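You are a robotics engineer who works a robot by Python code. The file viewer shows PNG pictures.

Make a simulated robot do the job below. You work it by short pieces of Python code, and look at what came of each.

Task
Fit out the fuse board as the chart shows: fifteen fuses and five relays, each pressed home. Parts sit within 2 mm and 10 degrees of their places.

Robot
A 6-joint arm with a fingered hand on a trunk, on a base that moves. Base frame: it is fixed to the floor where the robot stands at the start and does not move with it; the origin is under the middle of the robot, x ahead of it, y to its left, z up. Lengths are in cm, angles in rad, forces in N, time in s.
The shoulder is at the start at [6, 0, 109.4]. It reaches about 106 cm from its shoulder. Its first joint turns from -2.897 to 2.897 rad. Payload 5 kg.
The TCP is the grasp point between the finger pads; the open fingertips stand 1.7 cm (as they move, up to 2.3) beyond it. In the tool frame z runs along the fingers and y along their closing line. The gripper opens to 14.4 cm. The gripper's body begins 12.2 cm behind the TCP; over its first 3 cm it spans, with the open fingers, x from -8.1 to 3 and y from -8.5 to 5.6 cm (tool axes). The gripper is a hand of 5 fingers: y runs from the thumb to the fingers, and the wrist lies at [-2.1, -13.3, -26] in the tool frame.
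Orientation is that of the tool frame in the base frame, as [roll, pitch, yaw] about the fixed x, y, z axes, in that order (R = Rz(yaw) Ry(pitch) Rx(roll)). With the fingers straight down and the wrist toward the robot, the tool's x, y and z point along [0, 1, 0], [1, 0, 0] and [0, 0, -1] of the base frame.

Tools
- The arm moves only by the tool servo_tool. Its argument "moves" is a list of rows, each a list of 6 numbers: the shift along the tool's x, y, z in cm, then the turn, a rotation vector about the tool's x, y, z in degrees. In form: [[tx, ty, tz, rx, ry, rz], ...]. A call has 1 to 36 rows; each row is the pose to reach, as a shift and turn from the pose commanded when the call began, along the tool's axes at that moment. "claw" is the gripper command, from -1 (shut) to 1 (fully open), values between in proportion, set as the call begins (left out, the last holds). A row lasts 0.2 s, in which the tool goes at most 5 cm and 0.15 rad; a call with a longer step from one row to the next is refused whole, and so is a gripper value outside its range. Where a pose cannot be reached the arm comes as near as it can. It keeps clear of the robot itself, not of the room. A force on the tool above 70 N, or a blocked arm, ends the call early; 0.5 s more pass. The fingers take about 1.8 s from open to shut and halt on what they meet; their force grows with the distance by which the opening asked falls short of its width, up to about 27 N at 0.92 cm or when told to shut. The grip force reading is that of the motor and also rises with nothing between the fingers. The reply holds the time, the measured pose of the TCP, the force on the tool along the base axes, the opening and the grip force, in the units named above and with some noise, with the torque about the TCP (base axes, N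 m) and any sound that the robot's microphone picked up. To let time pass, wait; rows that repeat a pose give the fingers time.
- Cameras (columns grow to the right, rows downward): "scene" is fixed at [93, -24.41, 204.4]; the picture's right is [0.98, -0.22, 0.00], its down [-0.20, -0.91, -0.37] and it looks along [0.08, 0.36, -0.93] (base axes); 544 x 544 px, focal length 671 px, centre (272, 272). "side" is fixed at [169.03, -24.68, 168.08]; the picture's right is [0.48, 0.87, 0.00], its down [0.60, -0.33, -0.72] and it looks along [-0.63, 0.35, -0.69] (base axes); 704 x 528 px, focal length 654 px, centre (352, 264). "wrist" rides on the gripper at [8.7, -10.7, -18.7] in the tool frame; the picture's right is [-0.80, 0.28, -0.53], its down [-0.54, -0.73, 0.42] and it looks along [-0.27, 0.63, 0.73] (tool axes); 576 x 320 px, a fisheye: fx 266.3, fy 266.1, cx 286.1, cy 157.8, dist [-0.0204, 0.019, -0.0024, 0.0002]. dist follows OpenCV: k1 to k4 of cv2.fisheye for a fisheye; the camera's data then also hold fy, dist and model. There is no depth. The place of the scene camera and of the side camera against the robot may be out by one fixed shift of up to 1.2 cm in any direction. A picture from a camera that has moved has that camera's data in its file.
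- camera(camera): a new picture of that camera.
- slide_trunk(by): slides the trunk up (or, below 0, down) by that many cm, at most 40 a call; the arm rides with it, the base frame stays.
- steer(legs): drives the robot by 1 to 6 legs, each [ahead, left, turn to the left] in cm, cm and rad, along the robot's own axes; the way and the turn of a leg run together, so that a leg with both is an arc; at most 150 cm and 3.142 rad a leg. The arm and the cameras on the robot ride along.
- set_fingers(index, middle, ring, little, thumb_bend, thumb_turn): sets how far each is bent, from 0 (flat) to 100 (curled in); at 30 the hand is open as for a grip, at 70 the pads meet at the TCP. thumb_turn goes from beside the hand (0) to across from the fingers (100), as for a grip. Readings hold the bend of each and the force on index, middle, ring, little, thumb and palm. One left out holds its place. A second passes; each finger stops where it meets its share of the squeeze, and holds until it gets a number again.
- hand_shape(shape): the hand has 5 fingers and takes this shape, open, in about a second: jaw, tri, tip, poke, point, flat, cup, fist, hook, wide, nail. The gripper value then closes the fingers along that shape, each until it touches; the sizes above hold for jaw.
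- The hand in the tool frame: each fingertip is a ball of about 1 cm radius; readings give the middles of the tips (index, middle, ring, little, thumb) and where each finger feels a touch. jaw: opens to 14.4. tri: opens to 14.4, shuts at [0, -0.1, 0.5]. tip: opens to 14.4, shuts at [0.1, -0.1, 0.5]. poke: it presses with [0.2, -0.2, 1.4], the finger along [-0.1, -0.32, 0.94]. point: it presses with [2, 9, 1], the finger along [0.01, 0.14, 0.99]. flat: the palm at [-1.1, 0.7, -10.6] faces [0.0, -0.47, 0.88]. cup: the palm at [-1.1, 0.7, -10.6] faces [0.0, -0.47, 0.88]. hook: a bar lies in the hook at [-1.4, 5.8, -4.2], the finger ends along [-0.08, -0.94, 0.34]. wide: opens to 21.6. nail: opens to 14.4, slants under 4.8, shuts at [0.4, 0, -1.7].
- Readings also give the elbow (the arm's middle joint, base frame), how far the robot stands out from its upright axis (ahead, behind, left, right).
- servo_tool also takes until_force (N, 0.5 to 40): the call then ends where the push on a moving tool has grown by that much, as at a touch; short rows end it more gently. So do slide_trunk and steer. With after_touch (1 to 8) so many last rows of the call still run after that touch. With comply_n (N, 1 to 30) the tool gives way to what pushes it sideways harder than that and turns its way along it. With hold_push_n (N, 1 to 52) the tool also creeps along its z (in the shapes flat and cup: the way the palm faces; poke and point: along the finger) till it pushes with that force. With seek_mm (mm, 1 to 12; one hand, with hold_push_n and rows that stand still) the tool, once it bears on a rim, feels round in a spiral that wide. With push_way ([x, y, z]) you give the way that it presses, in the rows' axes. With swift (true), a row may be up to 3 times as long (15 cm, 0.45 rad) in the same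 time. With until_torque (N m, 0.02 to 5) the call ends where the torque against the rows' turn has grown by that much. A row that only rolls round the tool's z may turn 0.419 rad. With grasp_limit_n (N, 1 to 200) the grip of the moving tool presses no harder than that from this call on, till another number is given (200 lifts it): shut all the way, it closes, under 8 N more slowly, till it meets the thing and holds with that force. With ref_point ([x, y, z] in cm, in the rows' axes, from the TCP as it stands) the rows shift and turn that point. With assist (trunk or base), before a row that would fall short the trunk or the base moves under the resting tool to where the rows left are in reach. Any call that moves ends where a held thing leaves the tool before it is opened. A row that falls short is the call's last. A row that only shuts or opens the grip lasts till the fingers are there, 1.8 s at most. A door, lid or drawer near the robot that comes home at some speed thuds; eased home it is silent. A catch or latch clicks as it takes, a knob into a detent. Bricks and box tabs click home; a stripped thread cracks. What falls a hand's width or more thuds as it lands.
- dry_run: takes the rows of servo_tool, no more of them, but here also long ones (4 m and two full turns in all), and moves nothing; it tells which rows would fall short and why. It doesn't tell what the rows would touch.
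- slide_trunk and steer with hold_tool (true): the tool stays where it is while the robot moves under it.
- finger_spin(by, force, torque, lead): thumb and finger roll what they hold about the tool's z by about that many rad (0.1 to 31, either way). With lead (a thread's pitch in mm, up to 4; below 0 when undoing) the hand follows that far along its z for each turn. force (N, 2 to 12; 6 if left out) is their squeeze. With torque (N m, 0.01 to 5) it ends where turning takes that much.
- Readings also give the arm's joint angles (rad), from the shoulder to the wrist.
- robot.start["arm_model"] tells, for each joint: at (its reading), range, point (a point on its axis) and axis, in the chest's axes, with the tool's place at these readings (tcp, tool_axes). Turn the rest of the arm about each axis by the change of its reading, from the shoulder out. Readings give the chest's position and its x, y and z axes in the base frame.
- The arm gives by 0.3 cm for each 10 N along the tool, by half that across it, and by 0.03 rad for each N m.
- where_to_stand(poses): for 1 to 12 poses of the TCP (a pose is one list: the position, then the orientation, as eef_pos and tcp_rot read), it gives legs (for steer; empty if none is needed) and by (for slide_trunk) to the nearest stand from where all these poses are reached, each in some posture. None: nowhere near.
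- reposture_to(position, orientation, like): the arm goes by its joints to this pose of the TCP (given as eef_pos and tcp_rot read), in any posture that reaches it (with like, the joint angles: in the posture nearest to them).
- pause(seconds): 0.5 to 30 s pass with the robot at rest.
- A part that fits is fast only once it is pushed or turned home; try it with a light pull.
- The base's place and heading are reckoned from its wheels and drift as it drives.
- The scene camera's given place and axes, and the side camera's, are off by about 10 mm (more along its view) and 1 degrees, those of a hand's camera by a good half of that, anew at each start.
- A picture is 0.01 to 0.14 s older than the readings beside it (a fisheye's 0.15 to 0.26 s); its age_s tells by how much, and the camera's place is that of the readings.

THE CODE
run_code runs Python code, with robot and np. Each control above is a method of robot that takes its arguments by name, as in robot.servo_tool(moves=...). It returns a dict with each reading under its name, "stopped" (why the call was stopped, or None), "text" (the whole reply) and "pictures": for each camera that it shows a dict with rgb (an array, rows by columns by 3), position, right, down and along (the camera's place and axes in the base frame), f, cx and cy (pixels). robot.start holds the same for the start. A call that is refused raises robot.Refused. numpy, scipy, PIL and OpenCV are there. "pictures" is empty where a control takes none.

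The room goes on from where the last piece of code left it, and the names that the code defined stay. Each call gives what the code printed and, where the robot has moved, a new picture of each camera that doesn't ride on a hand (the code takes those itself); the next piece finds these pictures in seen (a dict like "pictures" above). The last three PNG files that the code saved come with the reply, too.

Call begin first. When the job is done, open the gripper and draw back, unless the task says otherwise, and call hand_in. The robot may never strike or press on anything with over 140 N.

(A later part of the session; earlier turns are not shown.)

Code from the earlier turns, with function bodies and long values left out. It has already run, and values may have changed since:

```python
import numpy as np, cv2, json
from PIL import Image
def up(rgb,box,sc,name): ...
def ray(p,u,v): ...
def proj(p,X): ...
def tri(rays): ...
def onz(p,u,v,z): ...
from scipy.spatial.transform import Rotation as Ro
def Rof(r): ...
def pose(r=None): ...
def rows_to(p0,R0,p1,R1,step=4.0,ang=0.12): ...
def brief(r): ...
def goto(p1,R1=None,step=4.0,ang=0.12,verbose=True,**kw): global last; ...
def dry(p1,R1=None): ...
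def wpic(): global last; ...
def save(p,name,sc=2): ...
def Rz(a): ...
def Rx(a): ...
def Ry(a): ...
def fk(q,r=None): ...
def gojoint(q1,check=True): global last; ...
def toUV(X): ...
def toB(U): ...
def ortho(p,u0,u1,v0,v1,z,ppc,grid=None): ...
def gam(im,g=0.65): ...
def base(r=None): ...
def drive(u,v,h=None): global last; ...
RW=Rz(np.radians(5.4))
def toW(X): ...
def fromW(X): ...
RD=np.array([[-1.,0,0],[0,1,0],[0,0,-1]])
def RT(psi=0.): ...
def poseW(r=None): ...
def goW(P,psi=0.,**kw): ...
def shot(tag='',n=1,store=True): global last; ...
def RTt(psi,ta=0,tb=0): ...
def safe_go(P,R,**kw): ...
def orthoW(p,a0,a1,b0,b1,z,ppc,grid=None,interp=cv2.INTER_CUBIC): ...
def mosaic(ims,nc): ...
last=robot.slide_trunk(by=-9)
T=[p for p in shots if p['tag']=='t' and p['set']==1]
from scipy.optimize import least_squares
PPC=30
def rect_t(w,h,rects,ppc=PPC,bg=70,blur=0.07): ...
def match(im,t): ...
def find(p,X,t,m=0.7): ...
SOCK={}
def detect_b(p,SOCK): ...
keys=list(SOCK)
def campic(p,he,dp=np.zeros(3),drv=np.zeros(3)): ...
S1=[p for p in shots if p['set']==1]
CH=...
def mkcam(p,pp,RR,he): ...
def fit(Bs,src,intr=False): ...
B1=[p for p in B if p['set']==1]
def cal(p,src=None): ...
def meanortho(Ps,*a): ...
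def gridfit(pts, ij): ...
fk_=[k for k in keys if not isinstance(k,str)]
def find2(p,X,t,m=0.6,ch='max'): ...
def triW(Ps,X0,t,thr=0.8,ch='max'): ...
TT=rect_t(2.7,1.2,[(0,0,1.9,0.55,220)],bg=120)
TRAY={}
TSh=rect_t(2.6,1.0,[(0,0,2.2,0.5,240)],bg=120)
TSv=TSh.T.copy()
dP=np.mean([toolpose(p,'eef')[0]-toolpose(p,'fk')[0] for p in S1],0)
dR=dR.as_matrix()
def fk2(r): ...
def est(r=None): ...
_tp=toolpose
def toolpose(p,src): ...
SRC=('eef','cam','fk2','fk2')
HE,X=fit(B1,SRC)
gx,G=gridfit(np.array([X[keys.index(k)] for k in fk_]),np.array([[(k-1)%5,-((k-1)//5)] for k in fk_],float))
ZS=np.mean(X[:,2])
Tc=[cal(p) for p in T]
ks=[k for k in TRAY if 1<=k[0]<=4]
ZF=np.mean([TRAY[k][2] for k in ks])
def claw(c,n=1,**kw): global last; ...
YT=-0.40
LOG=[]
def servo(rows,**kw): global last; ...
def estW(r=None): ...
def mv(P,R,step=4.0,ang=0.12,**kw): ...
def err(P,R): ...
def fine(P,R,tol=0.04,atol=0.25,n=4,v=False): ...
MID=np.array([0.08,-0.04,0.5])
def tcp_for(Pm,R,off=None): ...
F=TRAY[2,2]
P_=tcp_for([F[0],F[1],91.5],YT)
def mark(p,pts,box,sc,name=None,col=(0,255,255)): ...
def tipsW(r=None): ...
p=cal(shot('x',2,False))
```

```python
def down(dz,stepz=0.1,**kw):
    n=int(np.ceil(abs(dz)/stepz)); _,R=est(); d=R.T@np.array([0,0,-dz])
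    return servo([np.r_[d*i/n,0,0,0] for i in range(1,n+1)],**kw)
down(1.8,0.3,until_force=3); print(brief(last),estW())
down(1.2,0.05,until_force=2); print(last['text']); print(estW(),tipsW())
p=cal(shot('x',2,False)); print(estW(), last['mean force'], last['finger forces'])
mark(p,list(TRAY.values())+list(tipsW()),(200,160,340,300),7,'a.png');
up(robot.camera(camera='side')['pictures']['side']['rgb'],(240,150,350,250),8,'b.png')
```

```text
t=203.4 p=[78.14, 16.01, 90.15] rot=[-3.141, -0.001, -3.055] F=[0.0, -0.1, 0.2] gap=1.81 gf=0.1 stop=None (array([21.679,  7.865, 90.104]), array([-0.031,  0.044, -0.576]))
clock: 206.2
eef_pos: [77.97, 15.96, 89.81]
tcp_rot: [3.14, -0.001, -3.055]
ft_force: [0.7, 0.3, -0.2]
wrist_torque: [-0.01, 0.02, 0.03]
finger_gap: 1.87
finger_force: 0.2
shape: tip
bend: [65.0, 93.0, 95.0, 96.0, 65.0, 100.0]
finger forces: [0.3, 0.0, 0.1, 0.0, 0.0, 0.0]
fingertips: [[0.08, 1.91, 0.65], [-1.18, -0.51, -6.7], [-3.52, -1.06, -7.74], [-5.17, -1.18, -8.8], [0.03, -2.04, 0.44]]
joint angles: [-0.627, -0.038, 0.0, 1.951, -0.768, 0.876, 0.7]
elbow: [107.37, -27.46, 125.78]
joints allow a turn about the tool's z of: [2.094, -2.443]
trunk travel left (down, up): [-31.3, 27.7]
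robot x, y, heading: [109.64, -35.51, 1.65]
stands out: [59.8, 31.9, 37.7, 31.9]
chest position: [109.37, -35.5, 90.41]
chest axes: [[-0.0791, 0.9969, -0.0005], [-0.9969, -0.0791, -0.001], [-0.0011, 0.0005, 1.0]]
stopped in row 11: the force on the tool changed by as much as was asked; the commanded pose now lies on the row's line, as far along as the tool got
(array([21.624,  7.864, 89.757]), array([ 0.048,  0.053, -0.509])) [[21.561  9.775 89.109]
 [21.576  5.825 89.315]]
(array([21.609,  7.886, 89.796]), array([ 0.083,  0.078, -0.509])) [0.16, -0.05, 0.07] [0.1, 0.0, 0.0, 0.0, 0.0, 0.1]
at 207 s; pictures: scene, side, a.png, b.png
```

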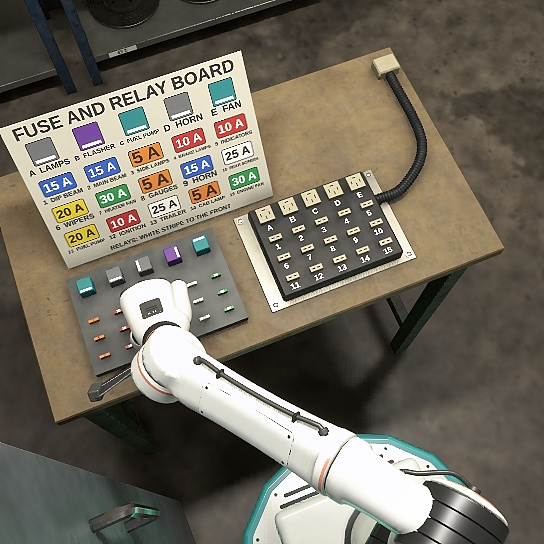

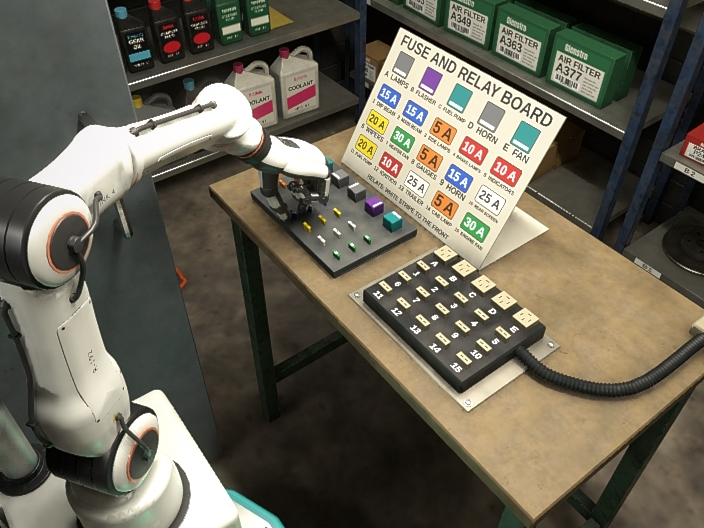

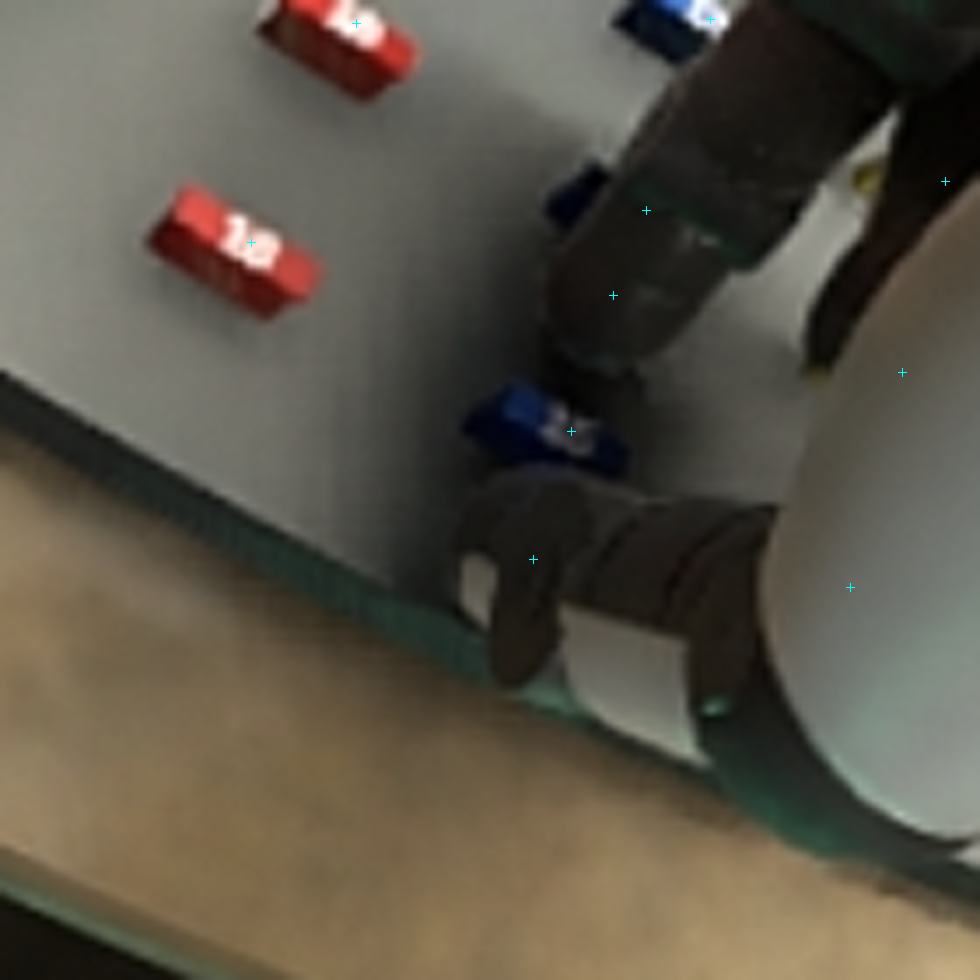

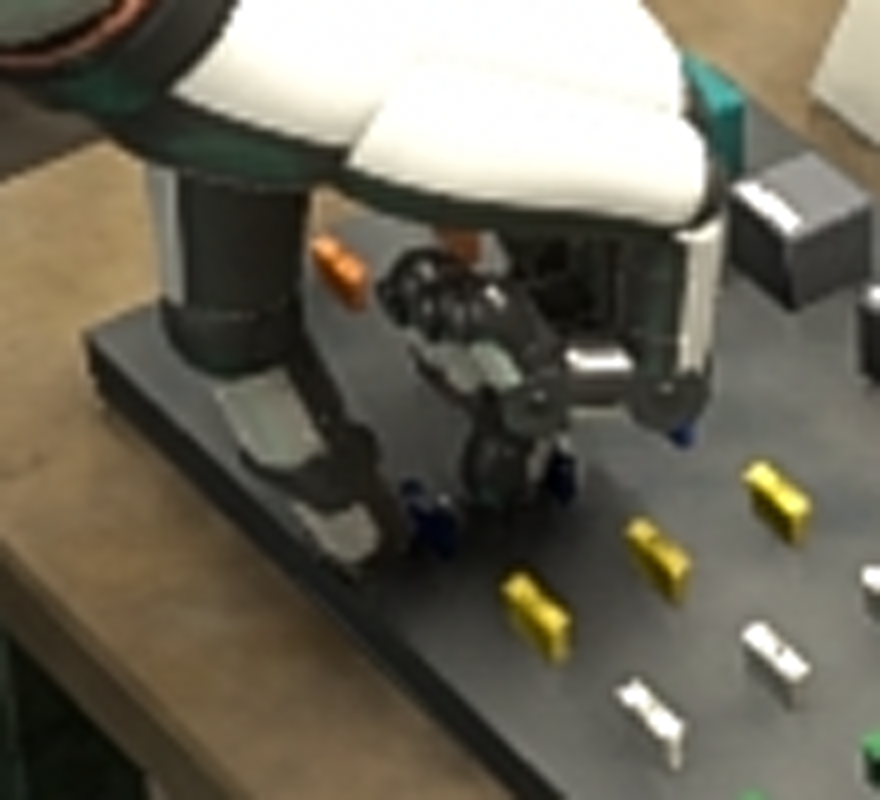

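```python
down(-0.6,0.3)
claw(-0.84,2)
def RG(yaw,roll=4.0,dyaw=-3.5): return RW@Rz(np.radians(yaw))@Rx(np.radians(roll))@Rz(np.radians(dyaw))@RD
R_=RG(YT)
print(fine(tcp_for([F[0],F[1],89.6],R_),R_,v=True), last['finger_gap'])
down(1.0,0.05,until_force=2.5); print(brief(last),last['finger forces']); print(estW(),tipsW())
last=robot.pause(seconds=0.5); print(estW(), last['mean force'], last['finger forces'])
down(0.1,0.05); last=robot.pause(seconds=0.5); print(estW(), last['mean force'], last['finger forces'],tipsW()); print(last['text'])
```

```text
err [ 0.015 -0.162 -0.225] [ 3.91   0.073 -3.444]
  err [-0.081 -0.055 -0.03 ] [0.209 0.078 0.246]
  err [ 0.026  0.078 -0.025] [-0.132  0.027 -0.205]
  err [-0.001 -0.027  0.064] [-0.086  0.064 -0.207]
(array([-0.022, -0.028,  0.014]), array([-0.04 ,  0.071,  0.36 ])) 1.12
t=213.8 p=[78.1, 15.8, 89.89] rot=[3.072, -0.001, -3.12] F=[-0.1, -0.9, -0.7] gap=1.13 gf=0.2 stop=stopped in row 10: the force on the tool changed by as much as was asked; the commanded pose now lies on the row's line, as far along as the tool got [0.1, 0.1, 0.1, 0.0, 0.3, 0.0]
(array([21.635,  7.68 , 89.867]), array([ 3.991, -0.059, -4.185])) [[21.704  9.185 89.411]
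 [21.49   5.987 89.368]]
(array([21.601,  7.705, 89.882]), array([ 4.068,  0.011, -4.182])) [-0.07, 0.17, 0.11] [0.0, 0.1, 0.0, 0.0, 0.1, 0.0]
(array([21.628,  7.714, 89.792]), array([ 3.948, -0.014, -4.239])) [-0.35, -0.15, 1.65] [0.0, 0.0, 0.1, 0.0, 1.8, 0.0] [[21.698  9.218 89.335]
 [21.481  6.02  89.294]]
clock: 215.4
eef_pos: [78.09, 15.81, 89.88]
tcp_rot: [3.072, -0.001, -3.12]
ft_force: [-0.4, -0.4, 1.6]
mean force: [-0.35, -0.15, 1.65]
wrist_torque: [-0.04, 0.01, 0.03]
finger_gap: 1.13
finger_force: 0.2
shape: tip
bend: [66.0, 93.0, 95.0, 96.0, 67.0, 100.0]
finger forces: [0.0, 0.0, 0.1, 0.0, 1.8, 0.0]
fingertips: [[0.04, 1.47, 0.56], [-1.18, -0.51, -6.7], [-3.52, -1.06, -7.74], [-5.13, -1.21, -8.72], [0.02, -1.73, 0.38]]
touch: [-, -, -, -, [0.51, -2.1, 1.76]]
joint angles: [-0.674, -0.059, 0.0, 1.997, -0.922, 0.881, 0.908]
elbow: [107.74, -28.35, 125.81]
trunk travel left (down, up): [-31.3, 27.7]
robot x, y, heading: [109.64, -35.51, 1.65]
stands out: [59.4, 31.9, 38.6, 31.9]
chest position: [109.37, -35.51, 90.41]
chest axes: [[-0.0791, 0.9969, -0.0004], [-0.9969, -0.0791, -0.001], [-0.001, 0.0003, 1.0]]
at 215 s; pictures: scene, side
```

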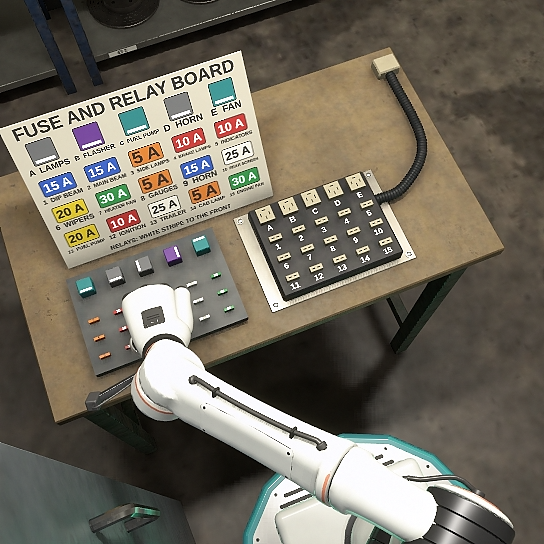

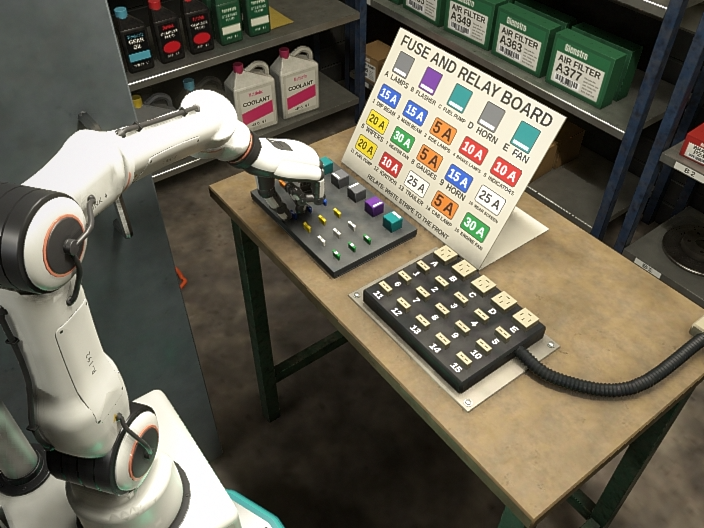

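```python
down(-0.05,0.05)
servo([[0]*6]*3,claw=-1,grasp_limit_n=6); print(last['text'])
p=cal(shot('x',2,False)); print(estW(),tipsW(), last['mean force'], last['finger forces'],last['finger_gap'],last.get('touch'))
mark(p,list(TRAY.values())+list(tipsW()),(230,180,320,270),10,'a.png');
up(robot.camera(camera='side')['pictures']['side']['rgb'],(260,170,330,240),12,'b.png')
```

```text
clock: 217.3
eef_pos: [78.09, 15.81, 89.87]
tcp_rot: [3.07, -0.001, -3.12]
ft_force: [-0.6, -0.7, 1.7]
mean force: [-0.06, -0.44, 2.47]
wrist_torque: [0.03, 0.04, 0.0]
finger_gap: 0.06
finger_force: 6.0
shape: tip
bend: [69.0, 97.0, 99.0, 100.0, 70.0, 100.0]
finger forces: [6.0, 0.1, 0.0, 0.1, 6.3, 0.0]
fingertips: [[0.17, 0.98, 0.58], [-1.2, -0.66, -7.56], [-3.48, -0.99, -8.58], [-5.07, -1.09, -9.45], [-0.06, -1.15, 0.38]]
touch: [[0.05, 0.25, 0.77], -, -, -, [0.07, -0.49, 0.69]]
joint angles: [-0.675, -0.059, 0.0, 1.997, -0.923, 0.881, 0.908]
elbow: [107.85, -28.33, 125.68]
joints allow a turn about the tool's z of: [2.269, -0.349]
trunk travel left (down, up): [-31.3, 27.7]
robot x, y, heading: [109.64, -35.51, 1.65]
stands out: [58.8, 31.9, 38.6, 31.9]
chest position: [109.38, -35.51, 90.41]
chest axes: [[-0.079, 0.9969, -0.0004], [-0.9969, -0.079, -0.001], [-0.001, 0.0003, 1.0]]
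(array([21.598,  7.706, 89.797]), array([ 4.003, -0.017, -4.213])) [[21.502  8.734 89.287]
 [21.574  6.584 89.337]] [-0.16, 0.06, 1.98] [6.0, 0.1, 0.0, 0.1, 6.3, 0.0] 0.06 [[0.1, 0.24, 0.74], None, None, None, [0.05, -0.42, 0.66]]
at 218 s; pictures: scene, side, a.png, b.png
```

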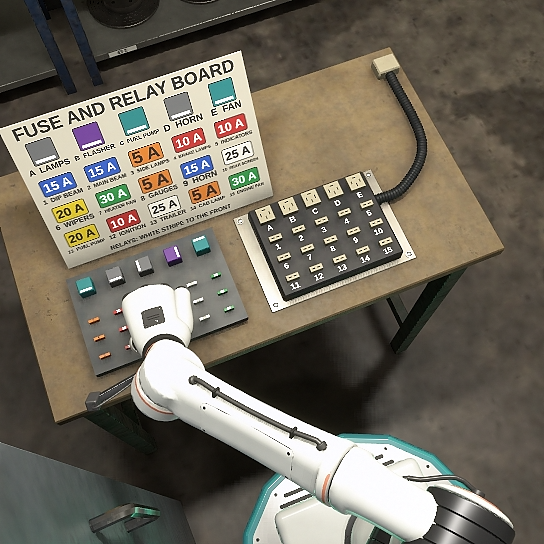

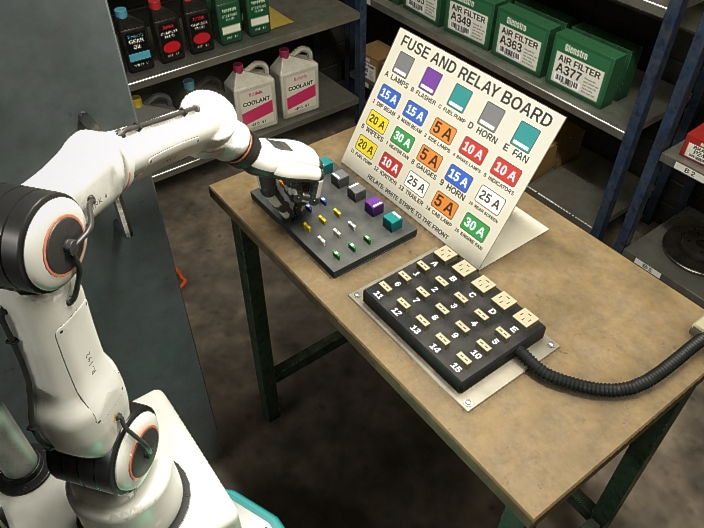

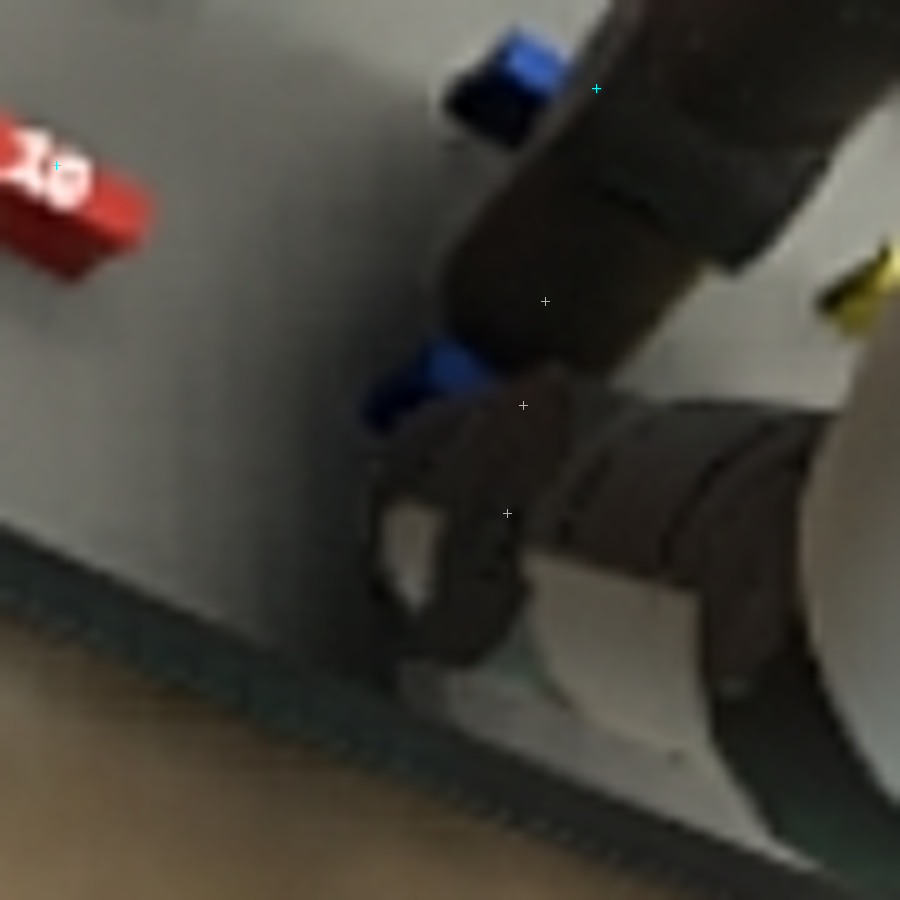

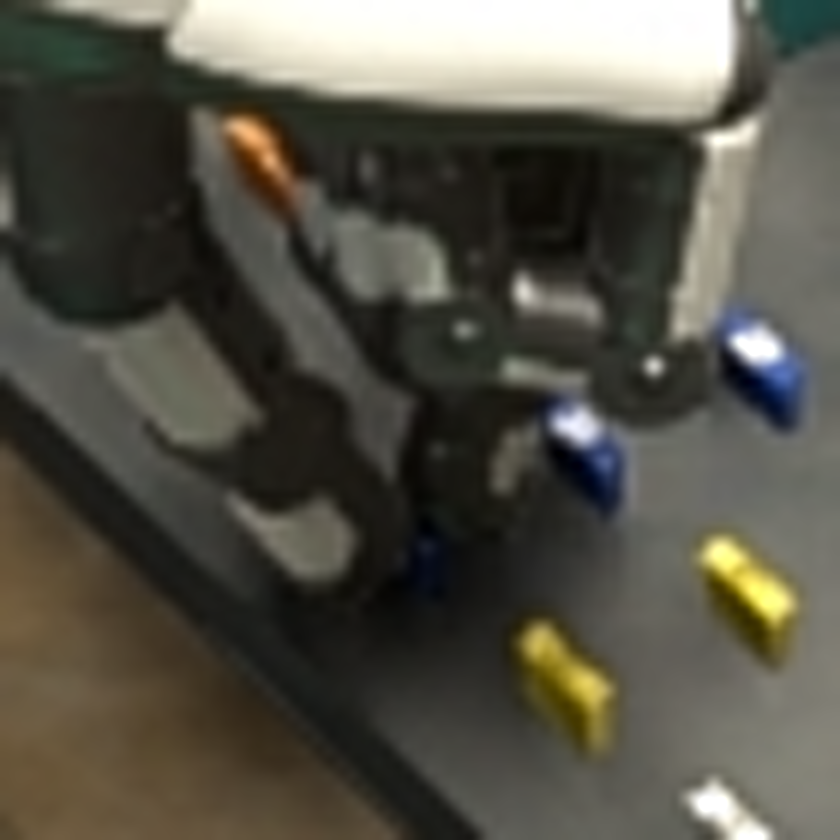

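```python
def st():
    r=last; P,a=estW()
    t=r.get('touch'); t=[t[0],t[4]] if t else None
    return f"P={P} F={r.get('mean force',r['ft_force'])} ff={r['finger forces'][0]},{r['finger forces'][4]} gap={r['finger_gap']} touch={t} stop={r['stopped']}"
servo([[0]*6]*2,claw=-1,grasp_limit_n=10); print(st())
for dz in [0.15,0.15,0.2,0.3,0.5,1.0]:
    down(-dz,0.1); last=robot.pause(seconds=0.5); print(st())
p=cal(shot('x',2,False))
mark(p,list(TRAY.values())+list(tipsW()),(230,180,320,270),10,'a.png');
up(robot.camera(camera='side')['pictures']['side']['rgb'],(260,160,330,230),12,'b.png')
```

```text
P=[21.598  7.706 89.799] F=[0.2, 0.19, 1.97] ff=9.5,9.0 gap=0.07 touch=[[0.12, 0.28, 0.65], [0.08, -0.24, 0.63]] stop=None
P=[21.569  7.751 89.978] F=[-0.12, 0.15, 1.07] ff=8.9,8.4 gap=0.06 touch=[[0.16, 0.23, 0.65], [0.13, -0.32, 0.73]] stop=None
P=[21.553  7.669 90.349] F=[0.34, -0.88, 4.91] ff=3.1,5.2 gap=0.0 touch=[[0.13, 0.16, 0.91], [0.15, -0.25, 1.0]] stop=None
P=[21.523  7.692 90.468] F=[-0.02, -0.25, 2.73] ff=3.2,3.6 gap=0.0 touch=[[0.25, 0.32, 0.91], [0.13, -0.04, 0.87]] stop=None
P=[21.686  7.691 90.618] F=[-0.02, 0.03, 0.1] ff=0.1,0.0 gap=0.0 touch=None stop=None
P=[21.679  7.679 91.14 ] F=[-0.18, 0.4, -0.08] ff=0.0,0.1 gap=0.0 touch=None stop=None
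P=[21.613  7.693 92.123] F=[0.28, 0.01, 0.54] ff=0.1,0.0 gap=0.0 touch=None stop=None
at 228 s; pictures: scene, side, a.png, b.png
```

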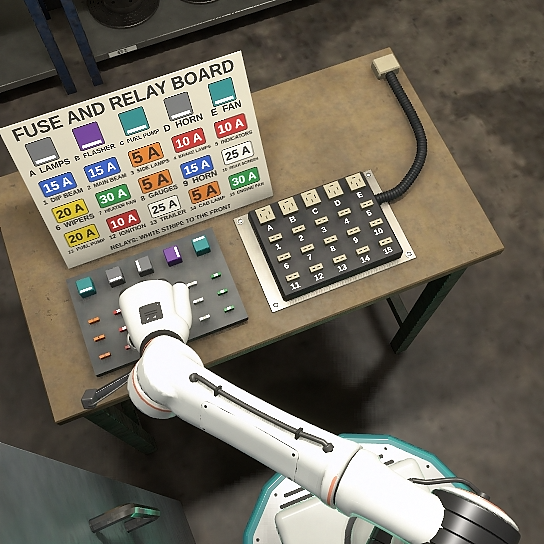

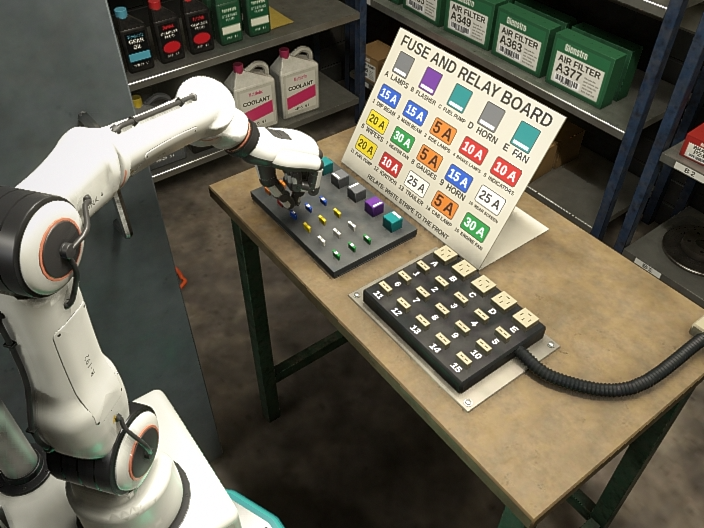

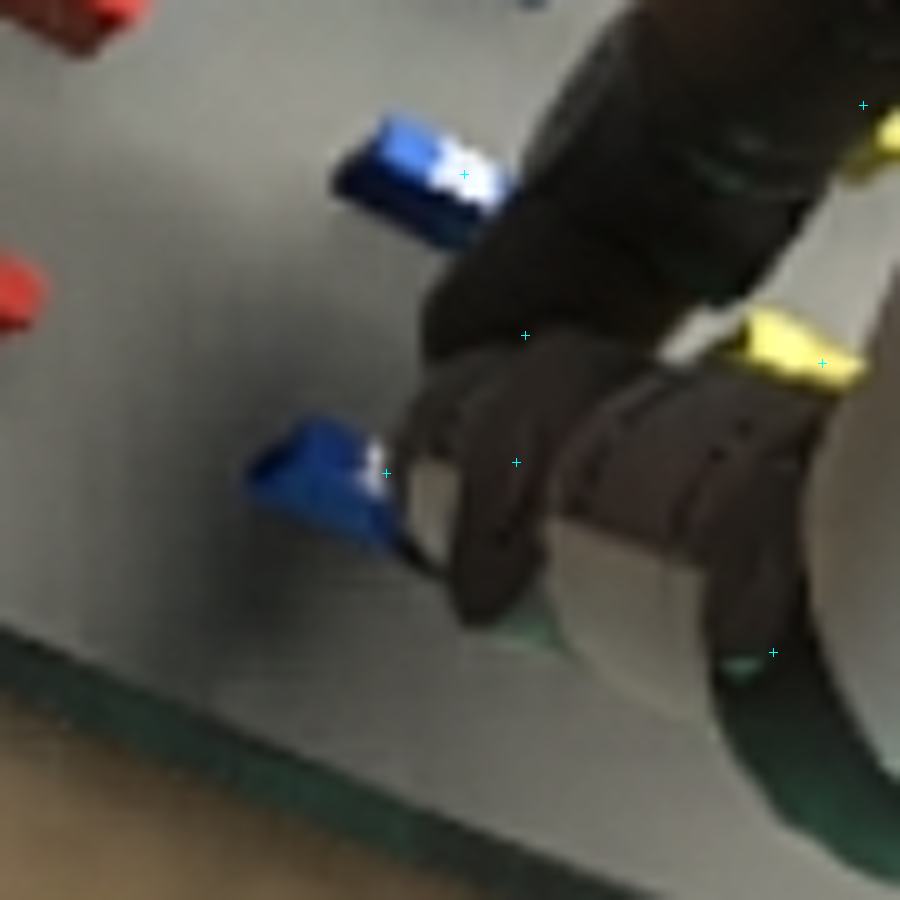

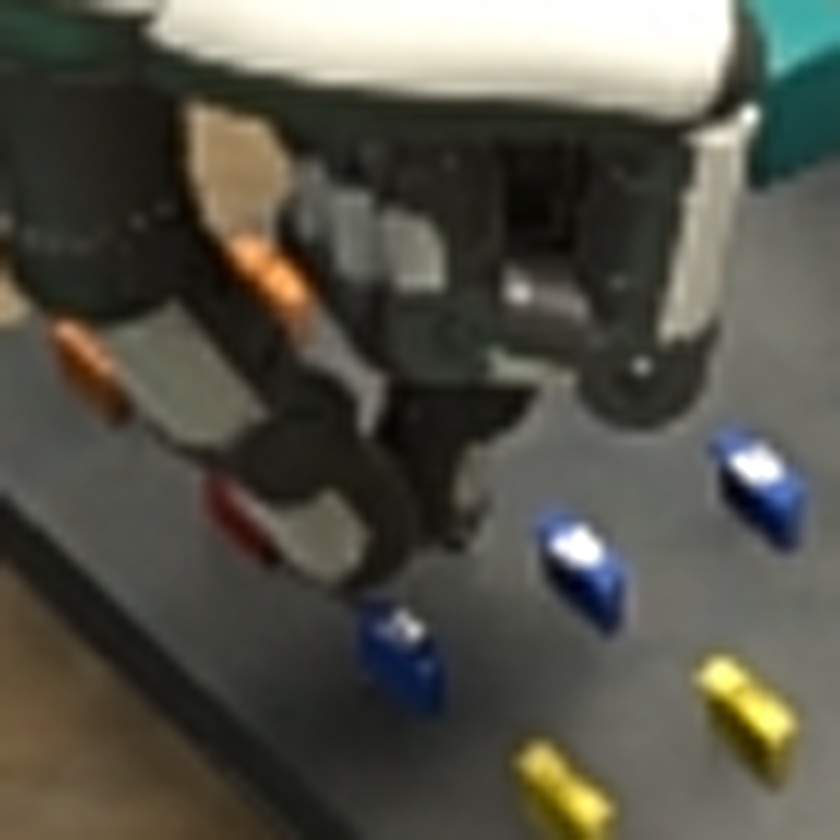

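```python
claw(-0.9,2)
P,_=estW(); mv([P[0],P[1],99],0); mv([79,7,99],0); mv([79,7,90.5],0)
def probe(roll,z0,tag):
    R_=RG(0,roll,0)
    mv([79,7,z0],R_)
    down(3.5,0.15,until_force=2.5)
    assert last['stopped']
    down(0.12,0.06); r=robot.pause(seconds=0.5); globals()['last']=r
    p,R=est(); t=r.get('touch') or [None]*5; f=np.array(r['fingertips'])
    print(tag,'roll',roll,'tcp z %.2f'%toW(p)[2],'F',r['mean force'],'ff',r['finger forces'],'tips z',tipsW()[:,2],'tips',f[0],f[4])
    for i in range(5):
        if t[i] is not None: print('    finger',i,'touch-centre',np.array(t[i])-f[i],'z',toW(p+R@np.array(t[i]))[2])
    down(-1.5,0.5)
for roll in (0,-12,-25,12): probe(roll,90.3,'tip')
mv([79,7,92],0)
last=robot.hand_shape(shape='nail'); claw(-0.9,3)
for roll in (0,-12,12): probe(roll,88.6,'nail')
mv([79,7,90],0)
up(robot.camera(camera='side')['pictures']['side']['rgb'],(440,330,600,490),6,'b.png')
```

```text
tip roll 0 tcp z 87.73 F [0.09, -0.44, 1.04] ff [0.9, 0.0, 0.0, 0.0, 0.3, 0.0] tips z [87.096 87.391] tips [0.08 1.25 0.63] [-0.04 -1.52  0.35]
    finger 0 touch-centre [0.43 0.38 1.22] z 85.87497090836226
    finger 4 touch-centre [ 0.55 -0.51  1.41] z 85.98520502482789
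tip roll -12 tcp z 88.09 F [-0.64, 0.76, 3.05] ff [2.9, 0.1, 0.1, 0.0, 0.0, 0.0] tips z [87.365 88.065] tips [0.14 1.25 0.48] [-0.04 -1.52  0.35]
    finger 0 touch-centre [0.4  0.24 1.3 ] z 86.04373620337637
tip roll -25 tcp z 88.25 F [-0.66, 0.7, 1.52] ff [2.7, 0.0, 0.1, 0.0, 0.1, 0.0] tips z [87.139 88.573] tips [0.16 1.28 0.63] [-0.04 -1.52  0.35]
    finger 0 touch-centre [0.38 0.18 1.21] z 85.96615742762746
tip roll 12 tcp z 88.11 F [-0.15, -0.43, 3.2] ff [0.0, 0.1, 0.0, 0.0, 3.2, 0.0] tips z [87.839 87.454] tips [0.12 1.38 0.57] [-0.04 -1.52  0.35]
    finger 4 touch-centre [ 0.55 -0.4   1.45] z 85.94980848793888
nail roll 0 tcp z 85.29 F [-0.48, -0.41, 2.54] ff [2.7, 0.0, 0.0, 0.1, 0.0, 0.0] tips z [86.899 87.12 ] tips [ 0.38  1.39 -1.61] [ 0.34 -1.52 -1.82]
    finger 0 touch-centre [ 0.58 -0.77  1.09] z 85.81382989919146
nail roll -12 tcp z 85.83 F [0.15, 0.3, 3.16] ff [3.8, 0.0, 0.1, 0.1, 0.1, 0.0] tips z [87.041 87.924] tips [ 0.56  1.34 -1.53] [ 0.34 -1.52 -1.82]
    finger 0 touch-centre [0.32 0.62 0.94] z 85.9915358808196
nail roll 12 tcp z 85.60 F [-0.39, -0.46, 3.55] ff [0.1, 0.0, 0.0, 0.1, 3.4, 0.1] tips z [87.504 87.018] tips [ 0.42  1.46 -1.64] [ 0.29 -1.42 -1.75]
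    finger 4 touch-centre [ 0.08 -0.3   0.97] z 86.00680307765963
at 294 s; pictures: scene, side, b.png
```

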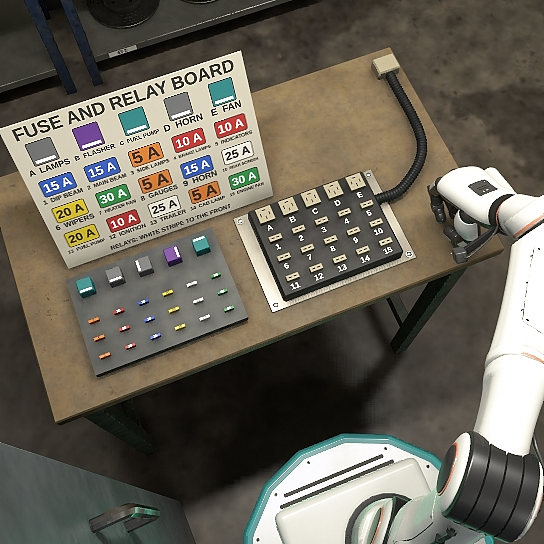

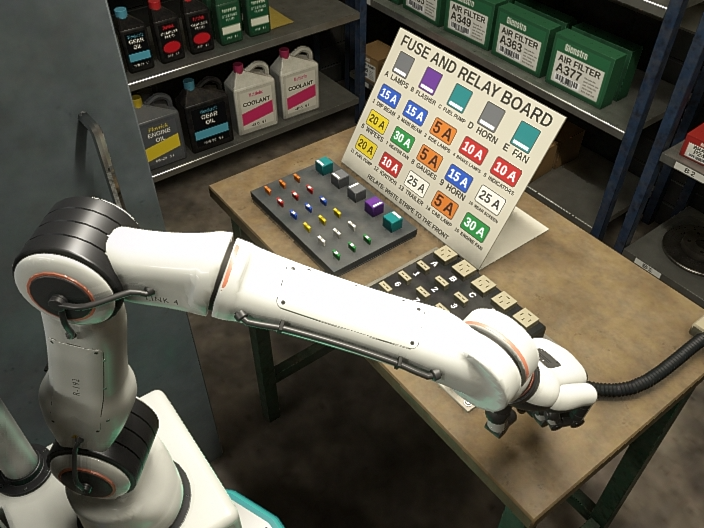

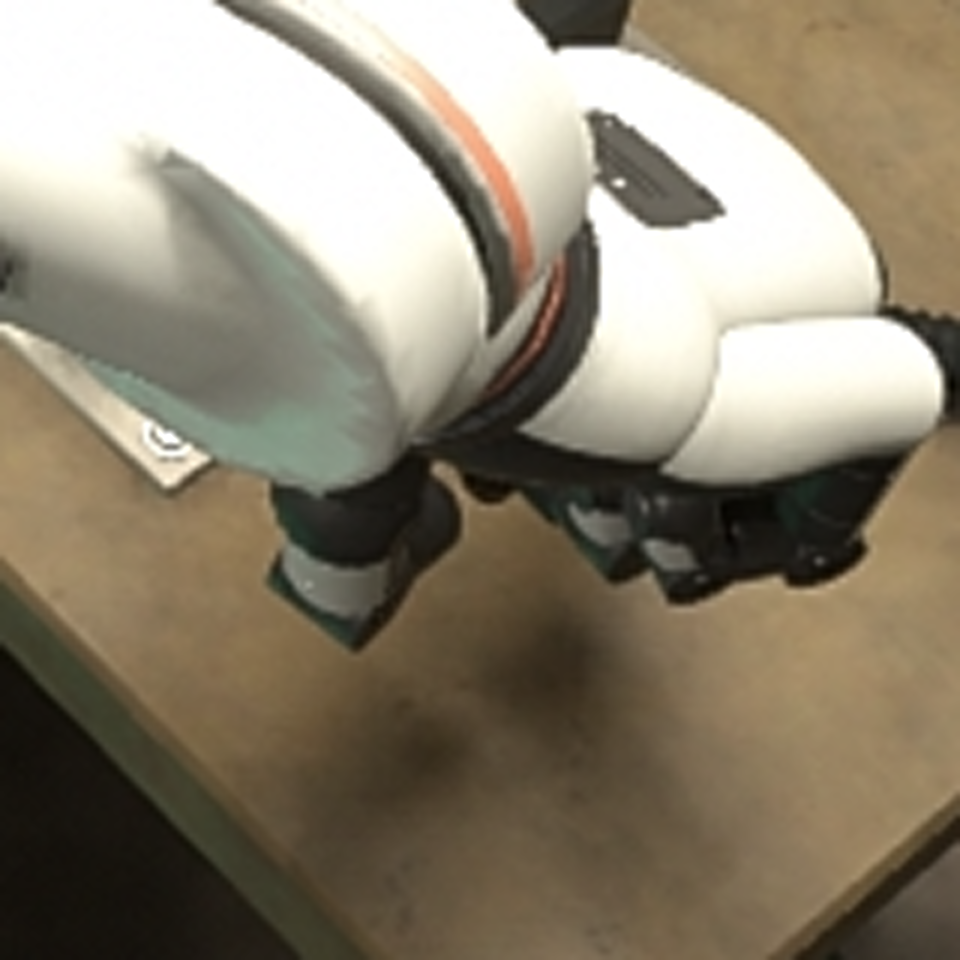

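```python
mv([79,7,93],0)
last=robot.hand_shape(shape='tip'); claw(-0.92,3)
fs=[]
def RP(yaw,roll=0,pitch=0): return RW@Rz(np.radians(yaw))@Rx(np.radians(roll))@Ry(np.radians(pitch))@RD
res=[]
def probe2(roll,pitch):
    R_=RP(0,roll,pitch)
    mv(tcp_for([79,7,88.6],R_),R_); servo([[0]*6])
    down(2.0,0.1,until_force=2.5)
    assert last['stopped']
    down(0.1,0.05); globals()['last']=r=robot.pause(seconds=0.5)
    p,R=est(); t=r.get('touch') or [None]*5; f=np.array(r['fingertips']); fs.append(f)
    res.append((roll,pitch,p,R,t,r['mean force'],r['finger forces']))
    down(-1.2,0.4)
for pitch in (-30,-20,-10,0,10,20):
    for roll in (-7,7): probe2(roll,pitch)
f=np.mean(fs,0); print(f[0],f[4])
for roll,pitch,p,R,t,Fo,ff in res:
    i=0 if roll<0 else 4
    print('finger',i,'pitch',pitch,'centre over table %.2f'%(toW(p+R@f[i])[2]-85.95),'Fz',Fo[2],'ff',ff[0],ff[4],'touch',None if t[i] is None else np.array(t[i])-f[i])
mv([79,7,93],0);
```

```text
[0.133 1.302 0.599] [ 0.012 -1.394  0.446]
finger 0 pitch -30 centre over table 1.30 Fz 2.86 ff 3.2 0.0 touch [0.347 0.228 1.291]
finger 4 pitch -30 centre over table 1.45 Fz 0.79 ff 0.0 0.6 touch [ 0.468 -0.466  1.334]
finger 0 pitch -20 centre over table 1.25 Fz 1.88 ff 2.5 0.0 touch [0.318 0.188 1.081]
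finger 4 pitch -20 centre over table 1.49 Fz 2.61 ff 0.0 2.3 touch [ 0.448 -0.446  1.304]
finger 0 pitch -10 centre over table 1.26 Fz 2.96 ff 3.6 0.0 touch [0.378 0.198 1.261]
finger 4 pitch -10 centre over table 1.46 Fz 1.01 ff 0.1 1.0 touch [ 0.408 -0.426  1.254]
finger 0 pitch 0 centre over table 1.24 Fz 3.38 ff 3.1 0.1 touch [0.337 0.188 1.151]
finger 4 pitch 0 centre over table 1.41 Fz 1.29 ff 0.1 1.2 touch [ 0.458 -0.426  1.304]
finger 0 pitch 10 centre over table 1.19 Fz 1.59 ff 1.9 0.0 touch [-0.772  0.068  0.951]
finger 4 pitch 10 centre over table 1.40 Fz 2.75 ff 0.0 2.7 touch [-0.822 -0.226  1.264]
finger 0 pitch 20 centre over table 1.23 Fz 1.54 ff 1.5 0.0 touch [-0.663  0.118  1.011]
finger 4 pitch 20 centre over table 1.50 Fz 1.92 ff 0.0 2.0 touch [-0.892 -0.216  1.104]
at 382 s; pictures: scene, side
```

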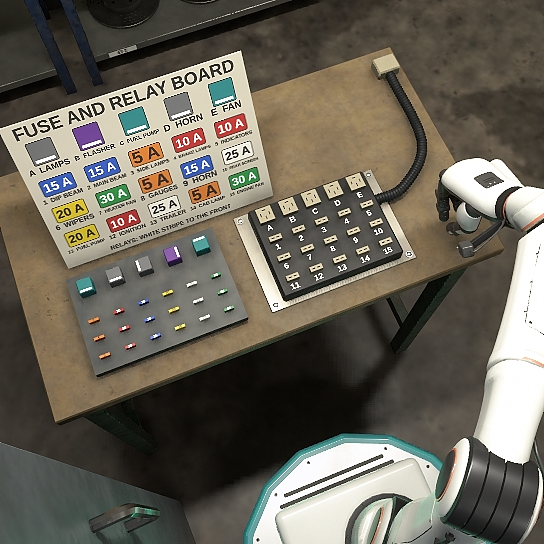

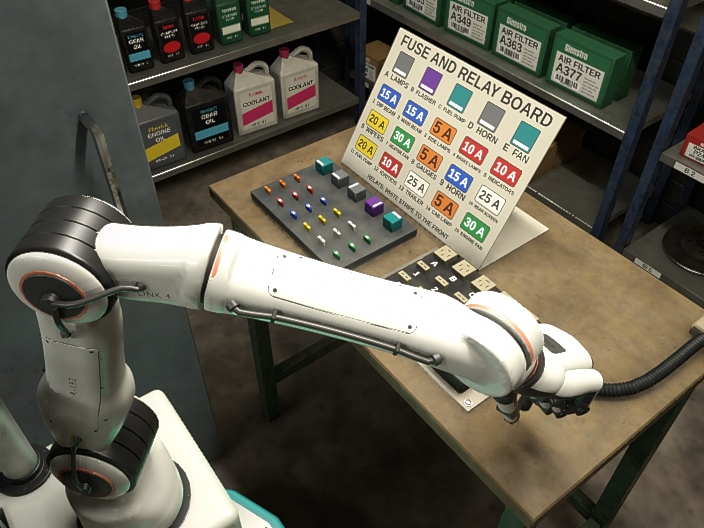

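```python
def RF(yaw,roll=0.0,pitch=7.0,dyaw=-2.5): return RW@Rz(np.radians(yaw))@Rx(np.radians(roll))@Ry(np.radians(pitch))@Rz(np.radians(dyaw))@RD
claw(-0.85,2)
R_=RF(YT)
mv([79,7,99],0); mv(tcp_for([F[0],F[1],98],R_),R_); mv(tcp_for([F[0],F[1],92],R_),R_)
p=cal(shot('x',2,False)); mark(p,list(TRAY.values()),(200,160,340,300),6,'c.png')
mv(tcp_for([F[0],F[1],89.7],R_),R_,step=1); print(fine(tcp_for([F[0],F[1],89.6],R_),R_))
down(0.9,0.05,until_force=3); print(st())
down(0.15,0.05); last=robot.pause(seconds=0.5); print(st(),tipsW())
servo([[0]*6]*3,claw=-1,grasp_limit_n=4); print(st(),tipsW())
BOX=(235,185,305,255)
ims=[mark(shot('x',2,False),[],BOX,6)]
for dz in [0.2,0.2,0.15]:
    down(-dz,0.1); p=shot('x',2,False); print(st()); ims.append(mark(p,[],BOX,6))
for i in range(2):
    last=robot.pause(seconds=2); p=shot('x',2,False); print(st()); ims.append(mark(p,[],BOX,6))
Image.fromarray(gam(mosaic(ims,3),0.6)).save('a.png')
```

```text
(array([-0.012,  0.035, -0.007]), array([ 0.004, -0.042,  0.088]))
P=[21.688  7.751 89.728] F=[0.7, 0.2, 0.7] ff=0.0,0.2 gap=1.0 touch=None stop=stopped in row 13: the force on the tool changed by as much as was asked; the commanded pose now lies on the row's line, as far along as the tool got
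P=[21.644  7.761 89.693] F=[-0.06, -0.94, 3.45] ff=0.4,3.4 gap=1.06 touch=[[0.5, 1.77, 1.79], [-0.87, -1.9, 1.67]] stop=None [[21.492  9.258 89.14 ]
 [21.473  6.035 89.279]]
P=[21.646  7.758 89.688] F=[-0.11, -1.2, 4.15] ff=6.6,6.3 gap=0.21 touch=[[0.21, 0.53, 0.94], [-0.13, -0.49, 0.71]] stop=None [[21.459  8.766 89.139]
 [21.453  6.584 89.267]]
P=[21.683  7.758 89.703] F=[0.28, 0.09, 0.34] ff=4.8,4.9 gap=0.15 touch=[[0.13, 0.34, 0.47], [0.14, -0.28, 0.54]] stop=None
P=[21.668  7.76  89.909] F=[0.06, -0.08, -0.17] ff=4.8,4.8 gap=0.16 touch=[[0.17, 0.26, 0.47], [0.07, -0.35, 0.46]] stop=None
P=[21.664  7.735 90.068] F=[-0.36, 0.26, -0.16] ff=4.8,4.8 gap=0.16 touch=[[0.11, 0.26, 0.48], [0.12, -0.24, 0.48]] stop=None
P=[21.646  7.759 90.084] F=[-0.03, -0.04, 0.05] ff=4.7,4.7 gap=0.0 touch=[[0.09, 0.17, 0.46], [0.1, -0.35, 0.5]] stop=None
P=[21.664  7.735 90.068] F=[-0.35, -0.46, -0.38] ff=4.7,4.7 gap=0.0 touch=[[0.1, 0.19, 0.52], [0.07, -0.31, 0.57]] stop=None
at 405 s; pictures: scene, side, c.png, a.png
```

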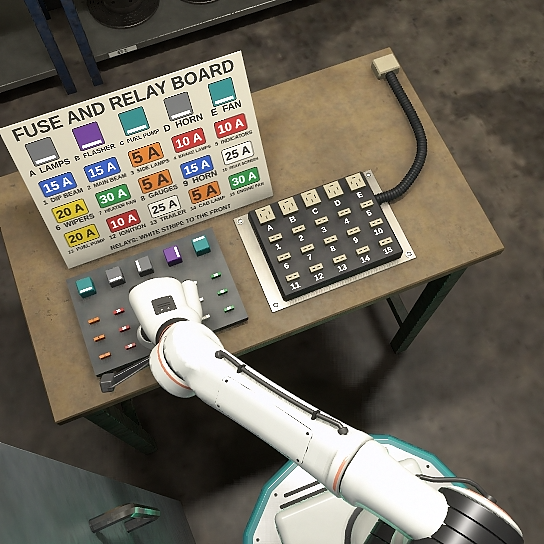

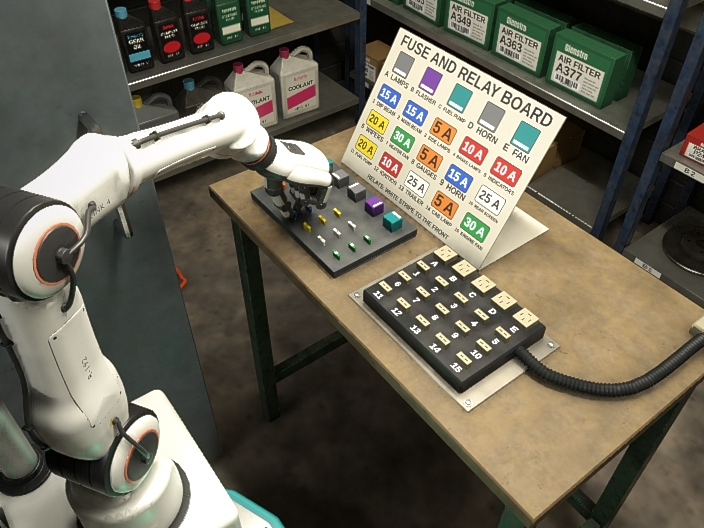

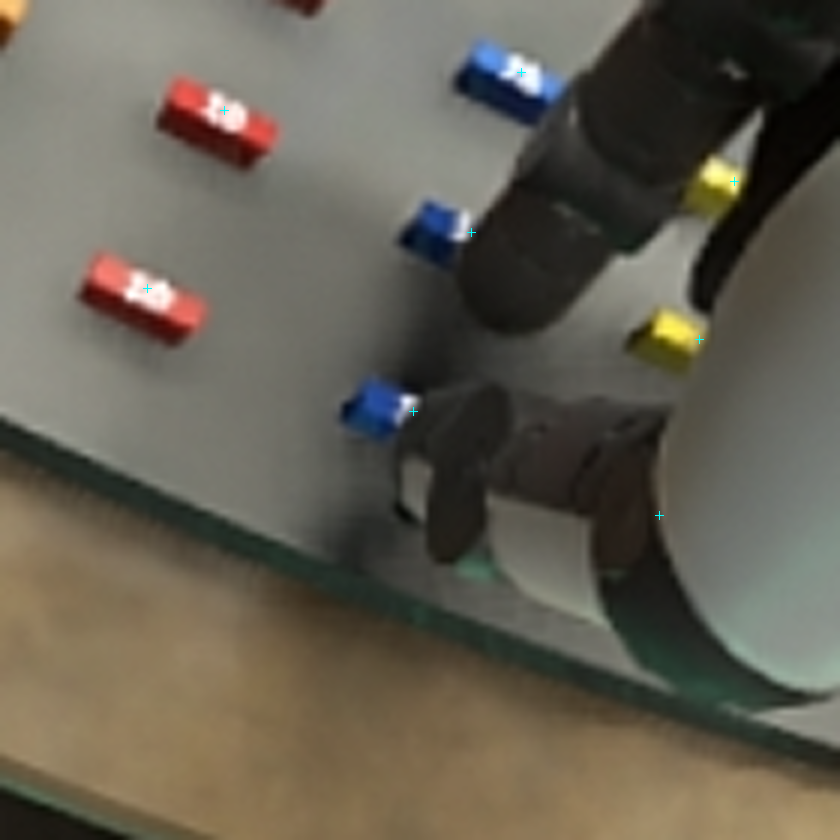

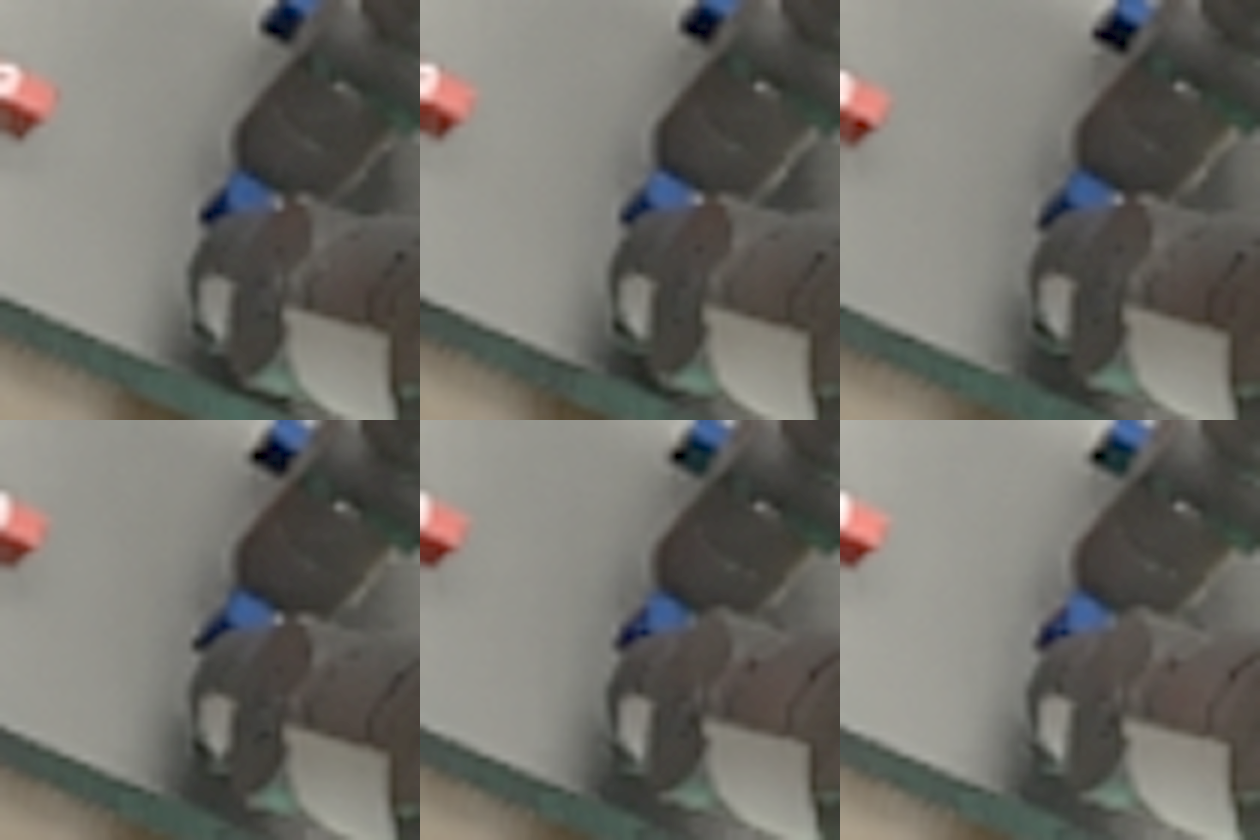

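```python
ims=[]
BOX=(255,200,295,240)
for i in range(4):
    last=robot.pause(seconds=2); p=shot('x',3,False); print(st(),last['fingertips'][0],last['fingertips'][4],last['bend']); ims.append(mark(p,[],BOX,10))
Image.fromarray(gam(mosaic(ims,4),0.6)).save('a.png')
def sidepic(n=3):
    ps=[robot.camera(camera='side')['pictures']['side'] for i in range(n)]
    p=dict(ps[0]); p['rgb']=np.mean([x['rgb'] for x in ps],0).round().astype(np.uint8); return p
up(gam(sidepic()['rgb'],0.6),(270,185,320,235),16,'b.png')
```

```text
P=[21.646  7.759 90.084] F=[0.31, 0.29, -0.31] ff=4.7,4.7 gap=0.0 touch=[[0.05, 0.16, 0.49], [0.12, -0.31, 0.55]] stop=None [0.17, 1.0, 0.57] [-0.02, -1.23, 0.43] [69.0, 98.0, 100.0, 100.0, 70.0, 100.0]
P=[21.646  7.759 90.084] F=[-0.59, -0.25, -0.19] ff=5.1,5.0 gap=0.0 touch=[[0.06, 0.28, 0.56], [0.15, -0.32, 0.51]] stop=None [0.17, 1.0, 0.57] [0.14, -1.14, 0.51] [69.0, 98.0, 100.0, 100.0, 70.0, 100.0]
P=[21.646  7.759 90.084] F=[0.21, 0.02, -0.27] ff=5.1,5.1 gap=0.0 touch=[[0.04, 0.32, 0.48], [0.15, -0.31, 0.5]] stop=None [0.17, 1.0, 0.57] [-0.04, -1.2, 0.59] [69.0, 98.0, 100.0, 100.0, 70.0, 100.0]
P=[21.646  7.759 90.084] F=[-0.29, 0.01, 0.37] ff=5.1,5.1 gap=0.0 touch=[[0.1, 0.31, 0.49], [0.04, -0.28, 0.51]] stop=None [0.17, 1.0, 0.57] [-0.04, -1.2, 0.59] [69.0, 98.0, 100.0, 100.0, 70.0, 100.0]
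at 415 s; pictures: scene, side, a.png, b.png
```

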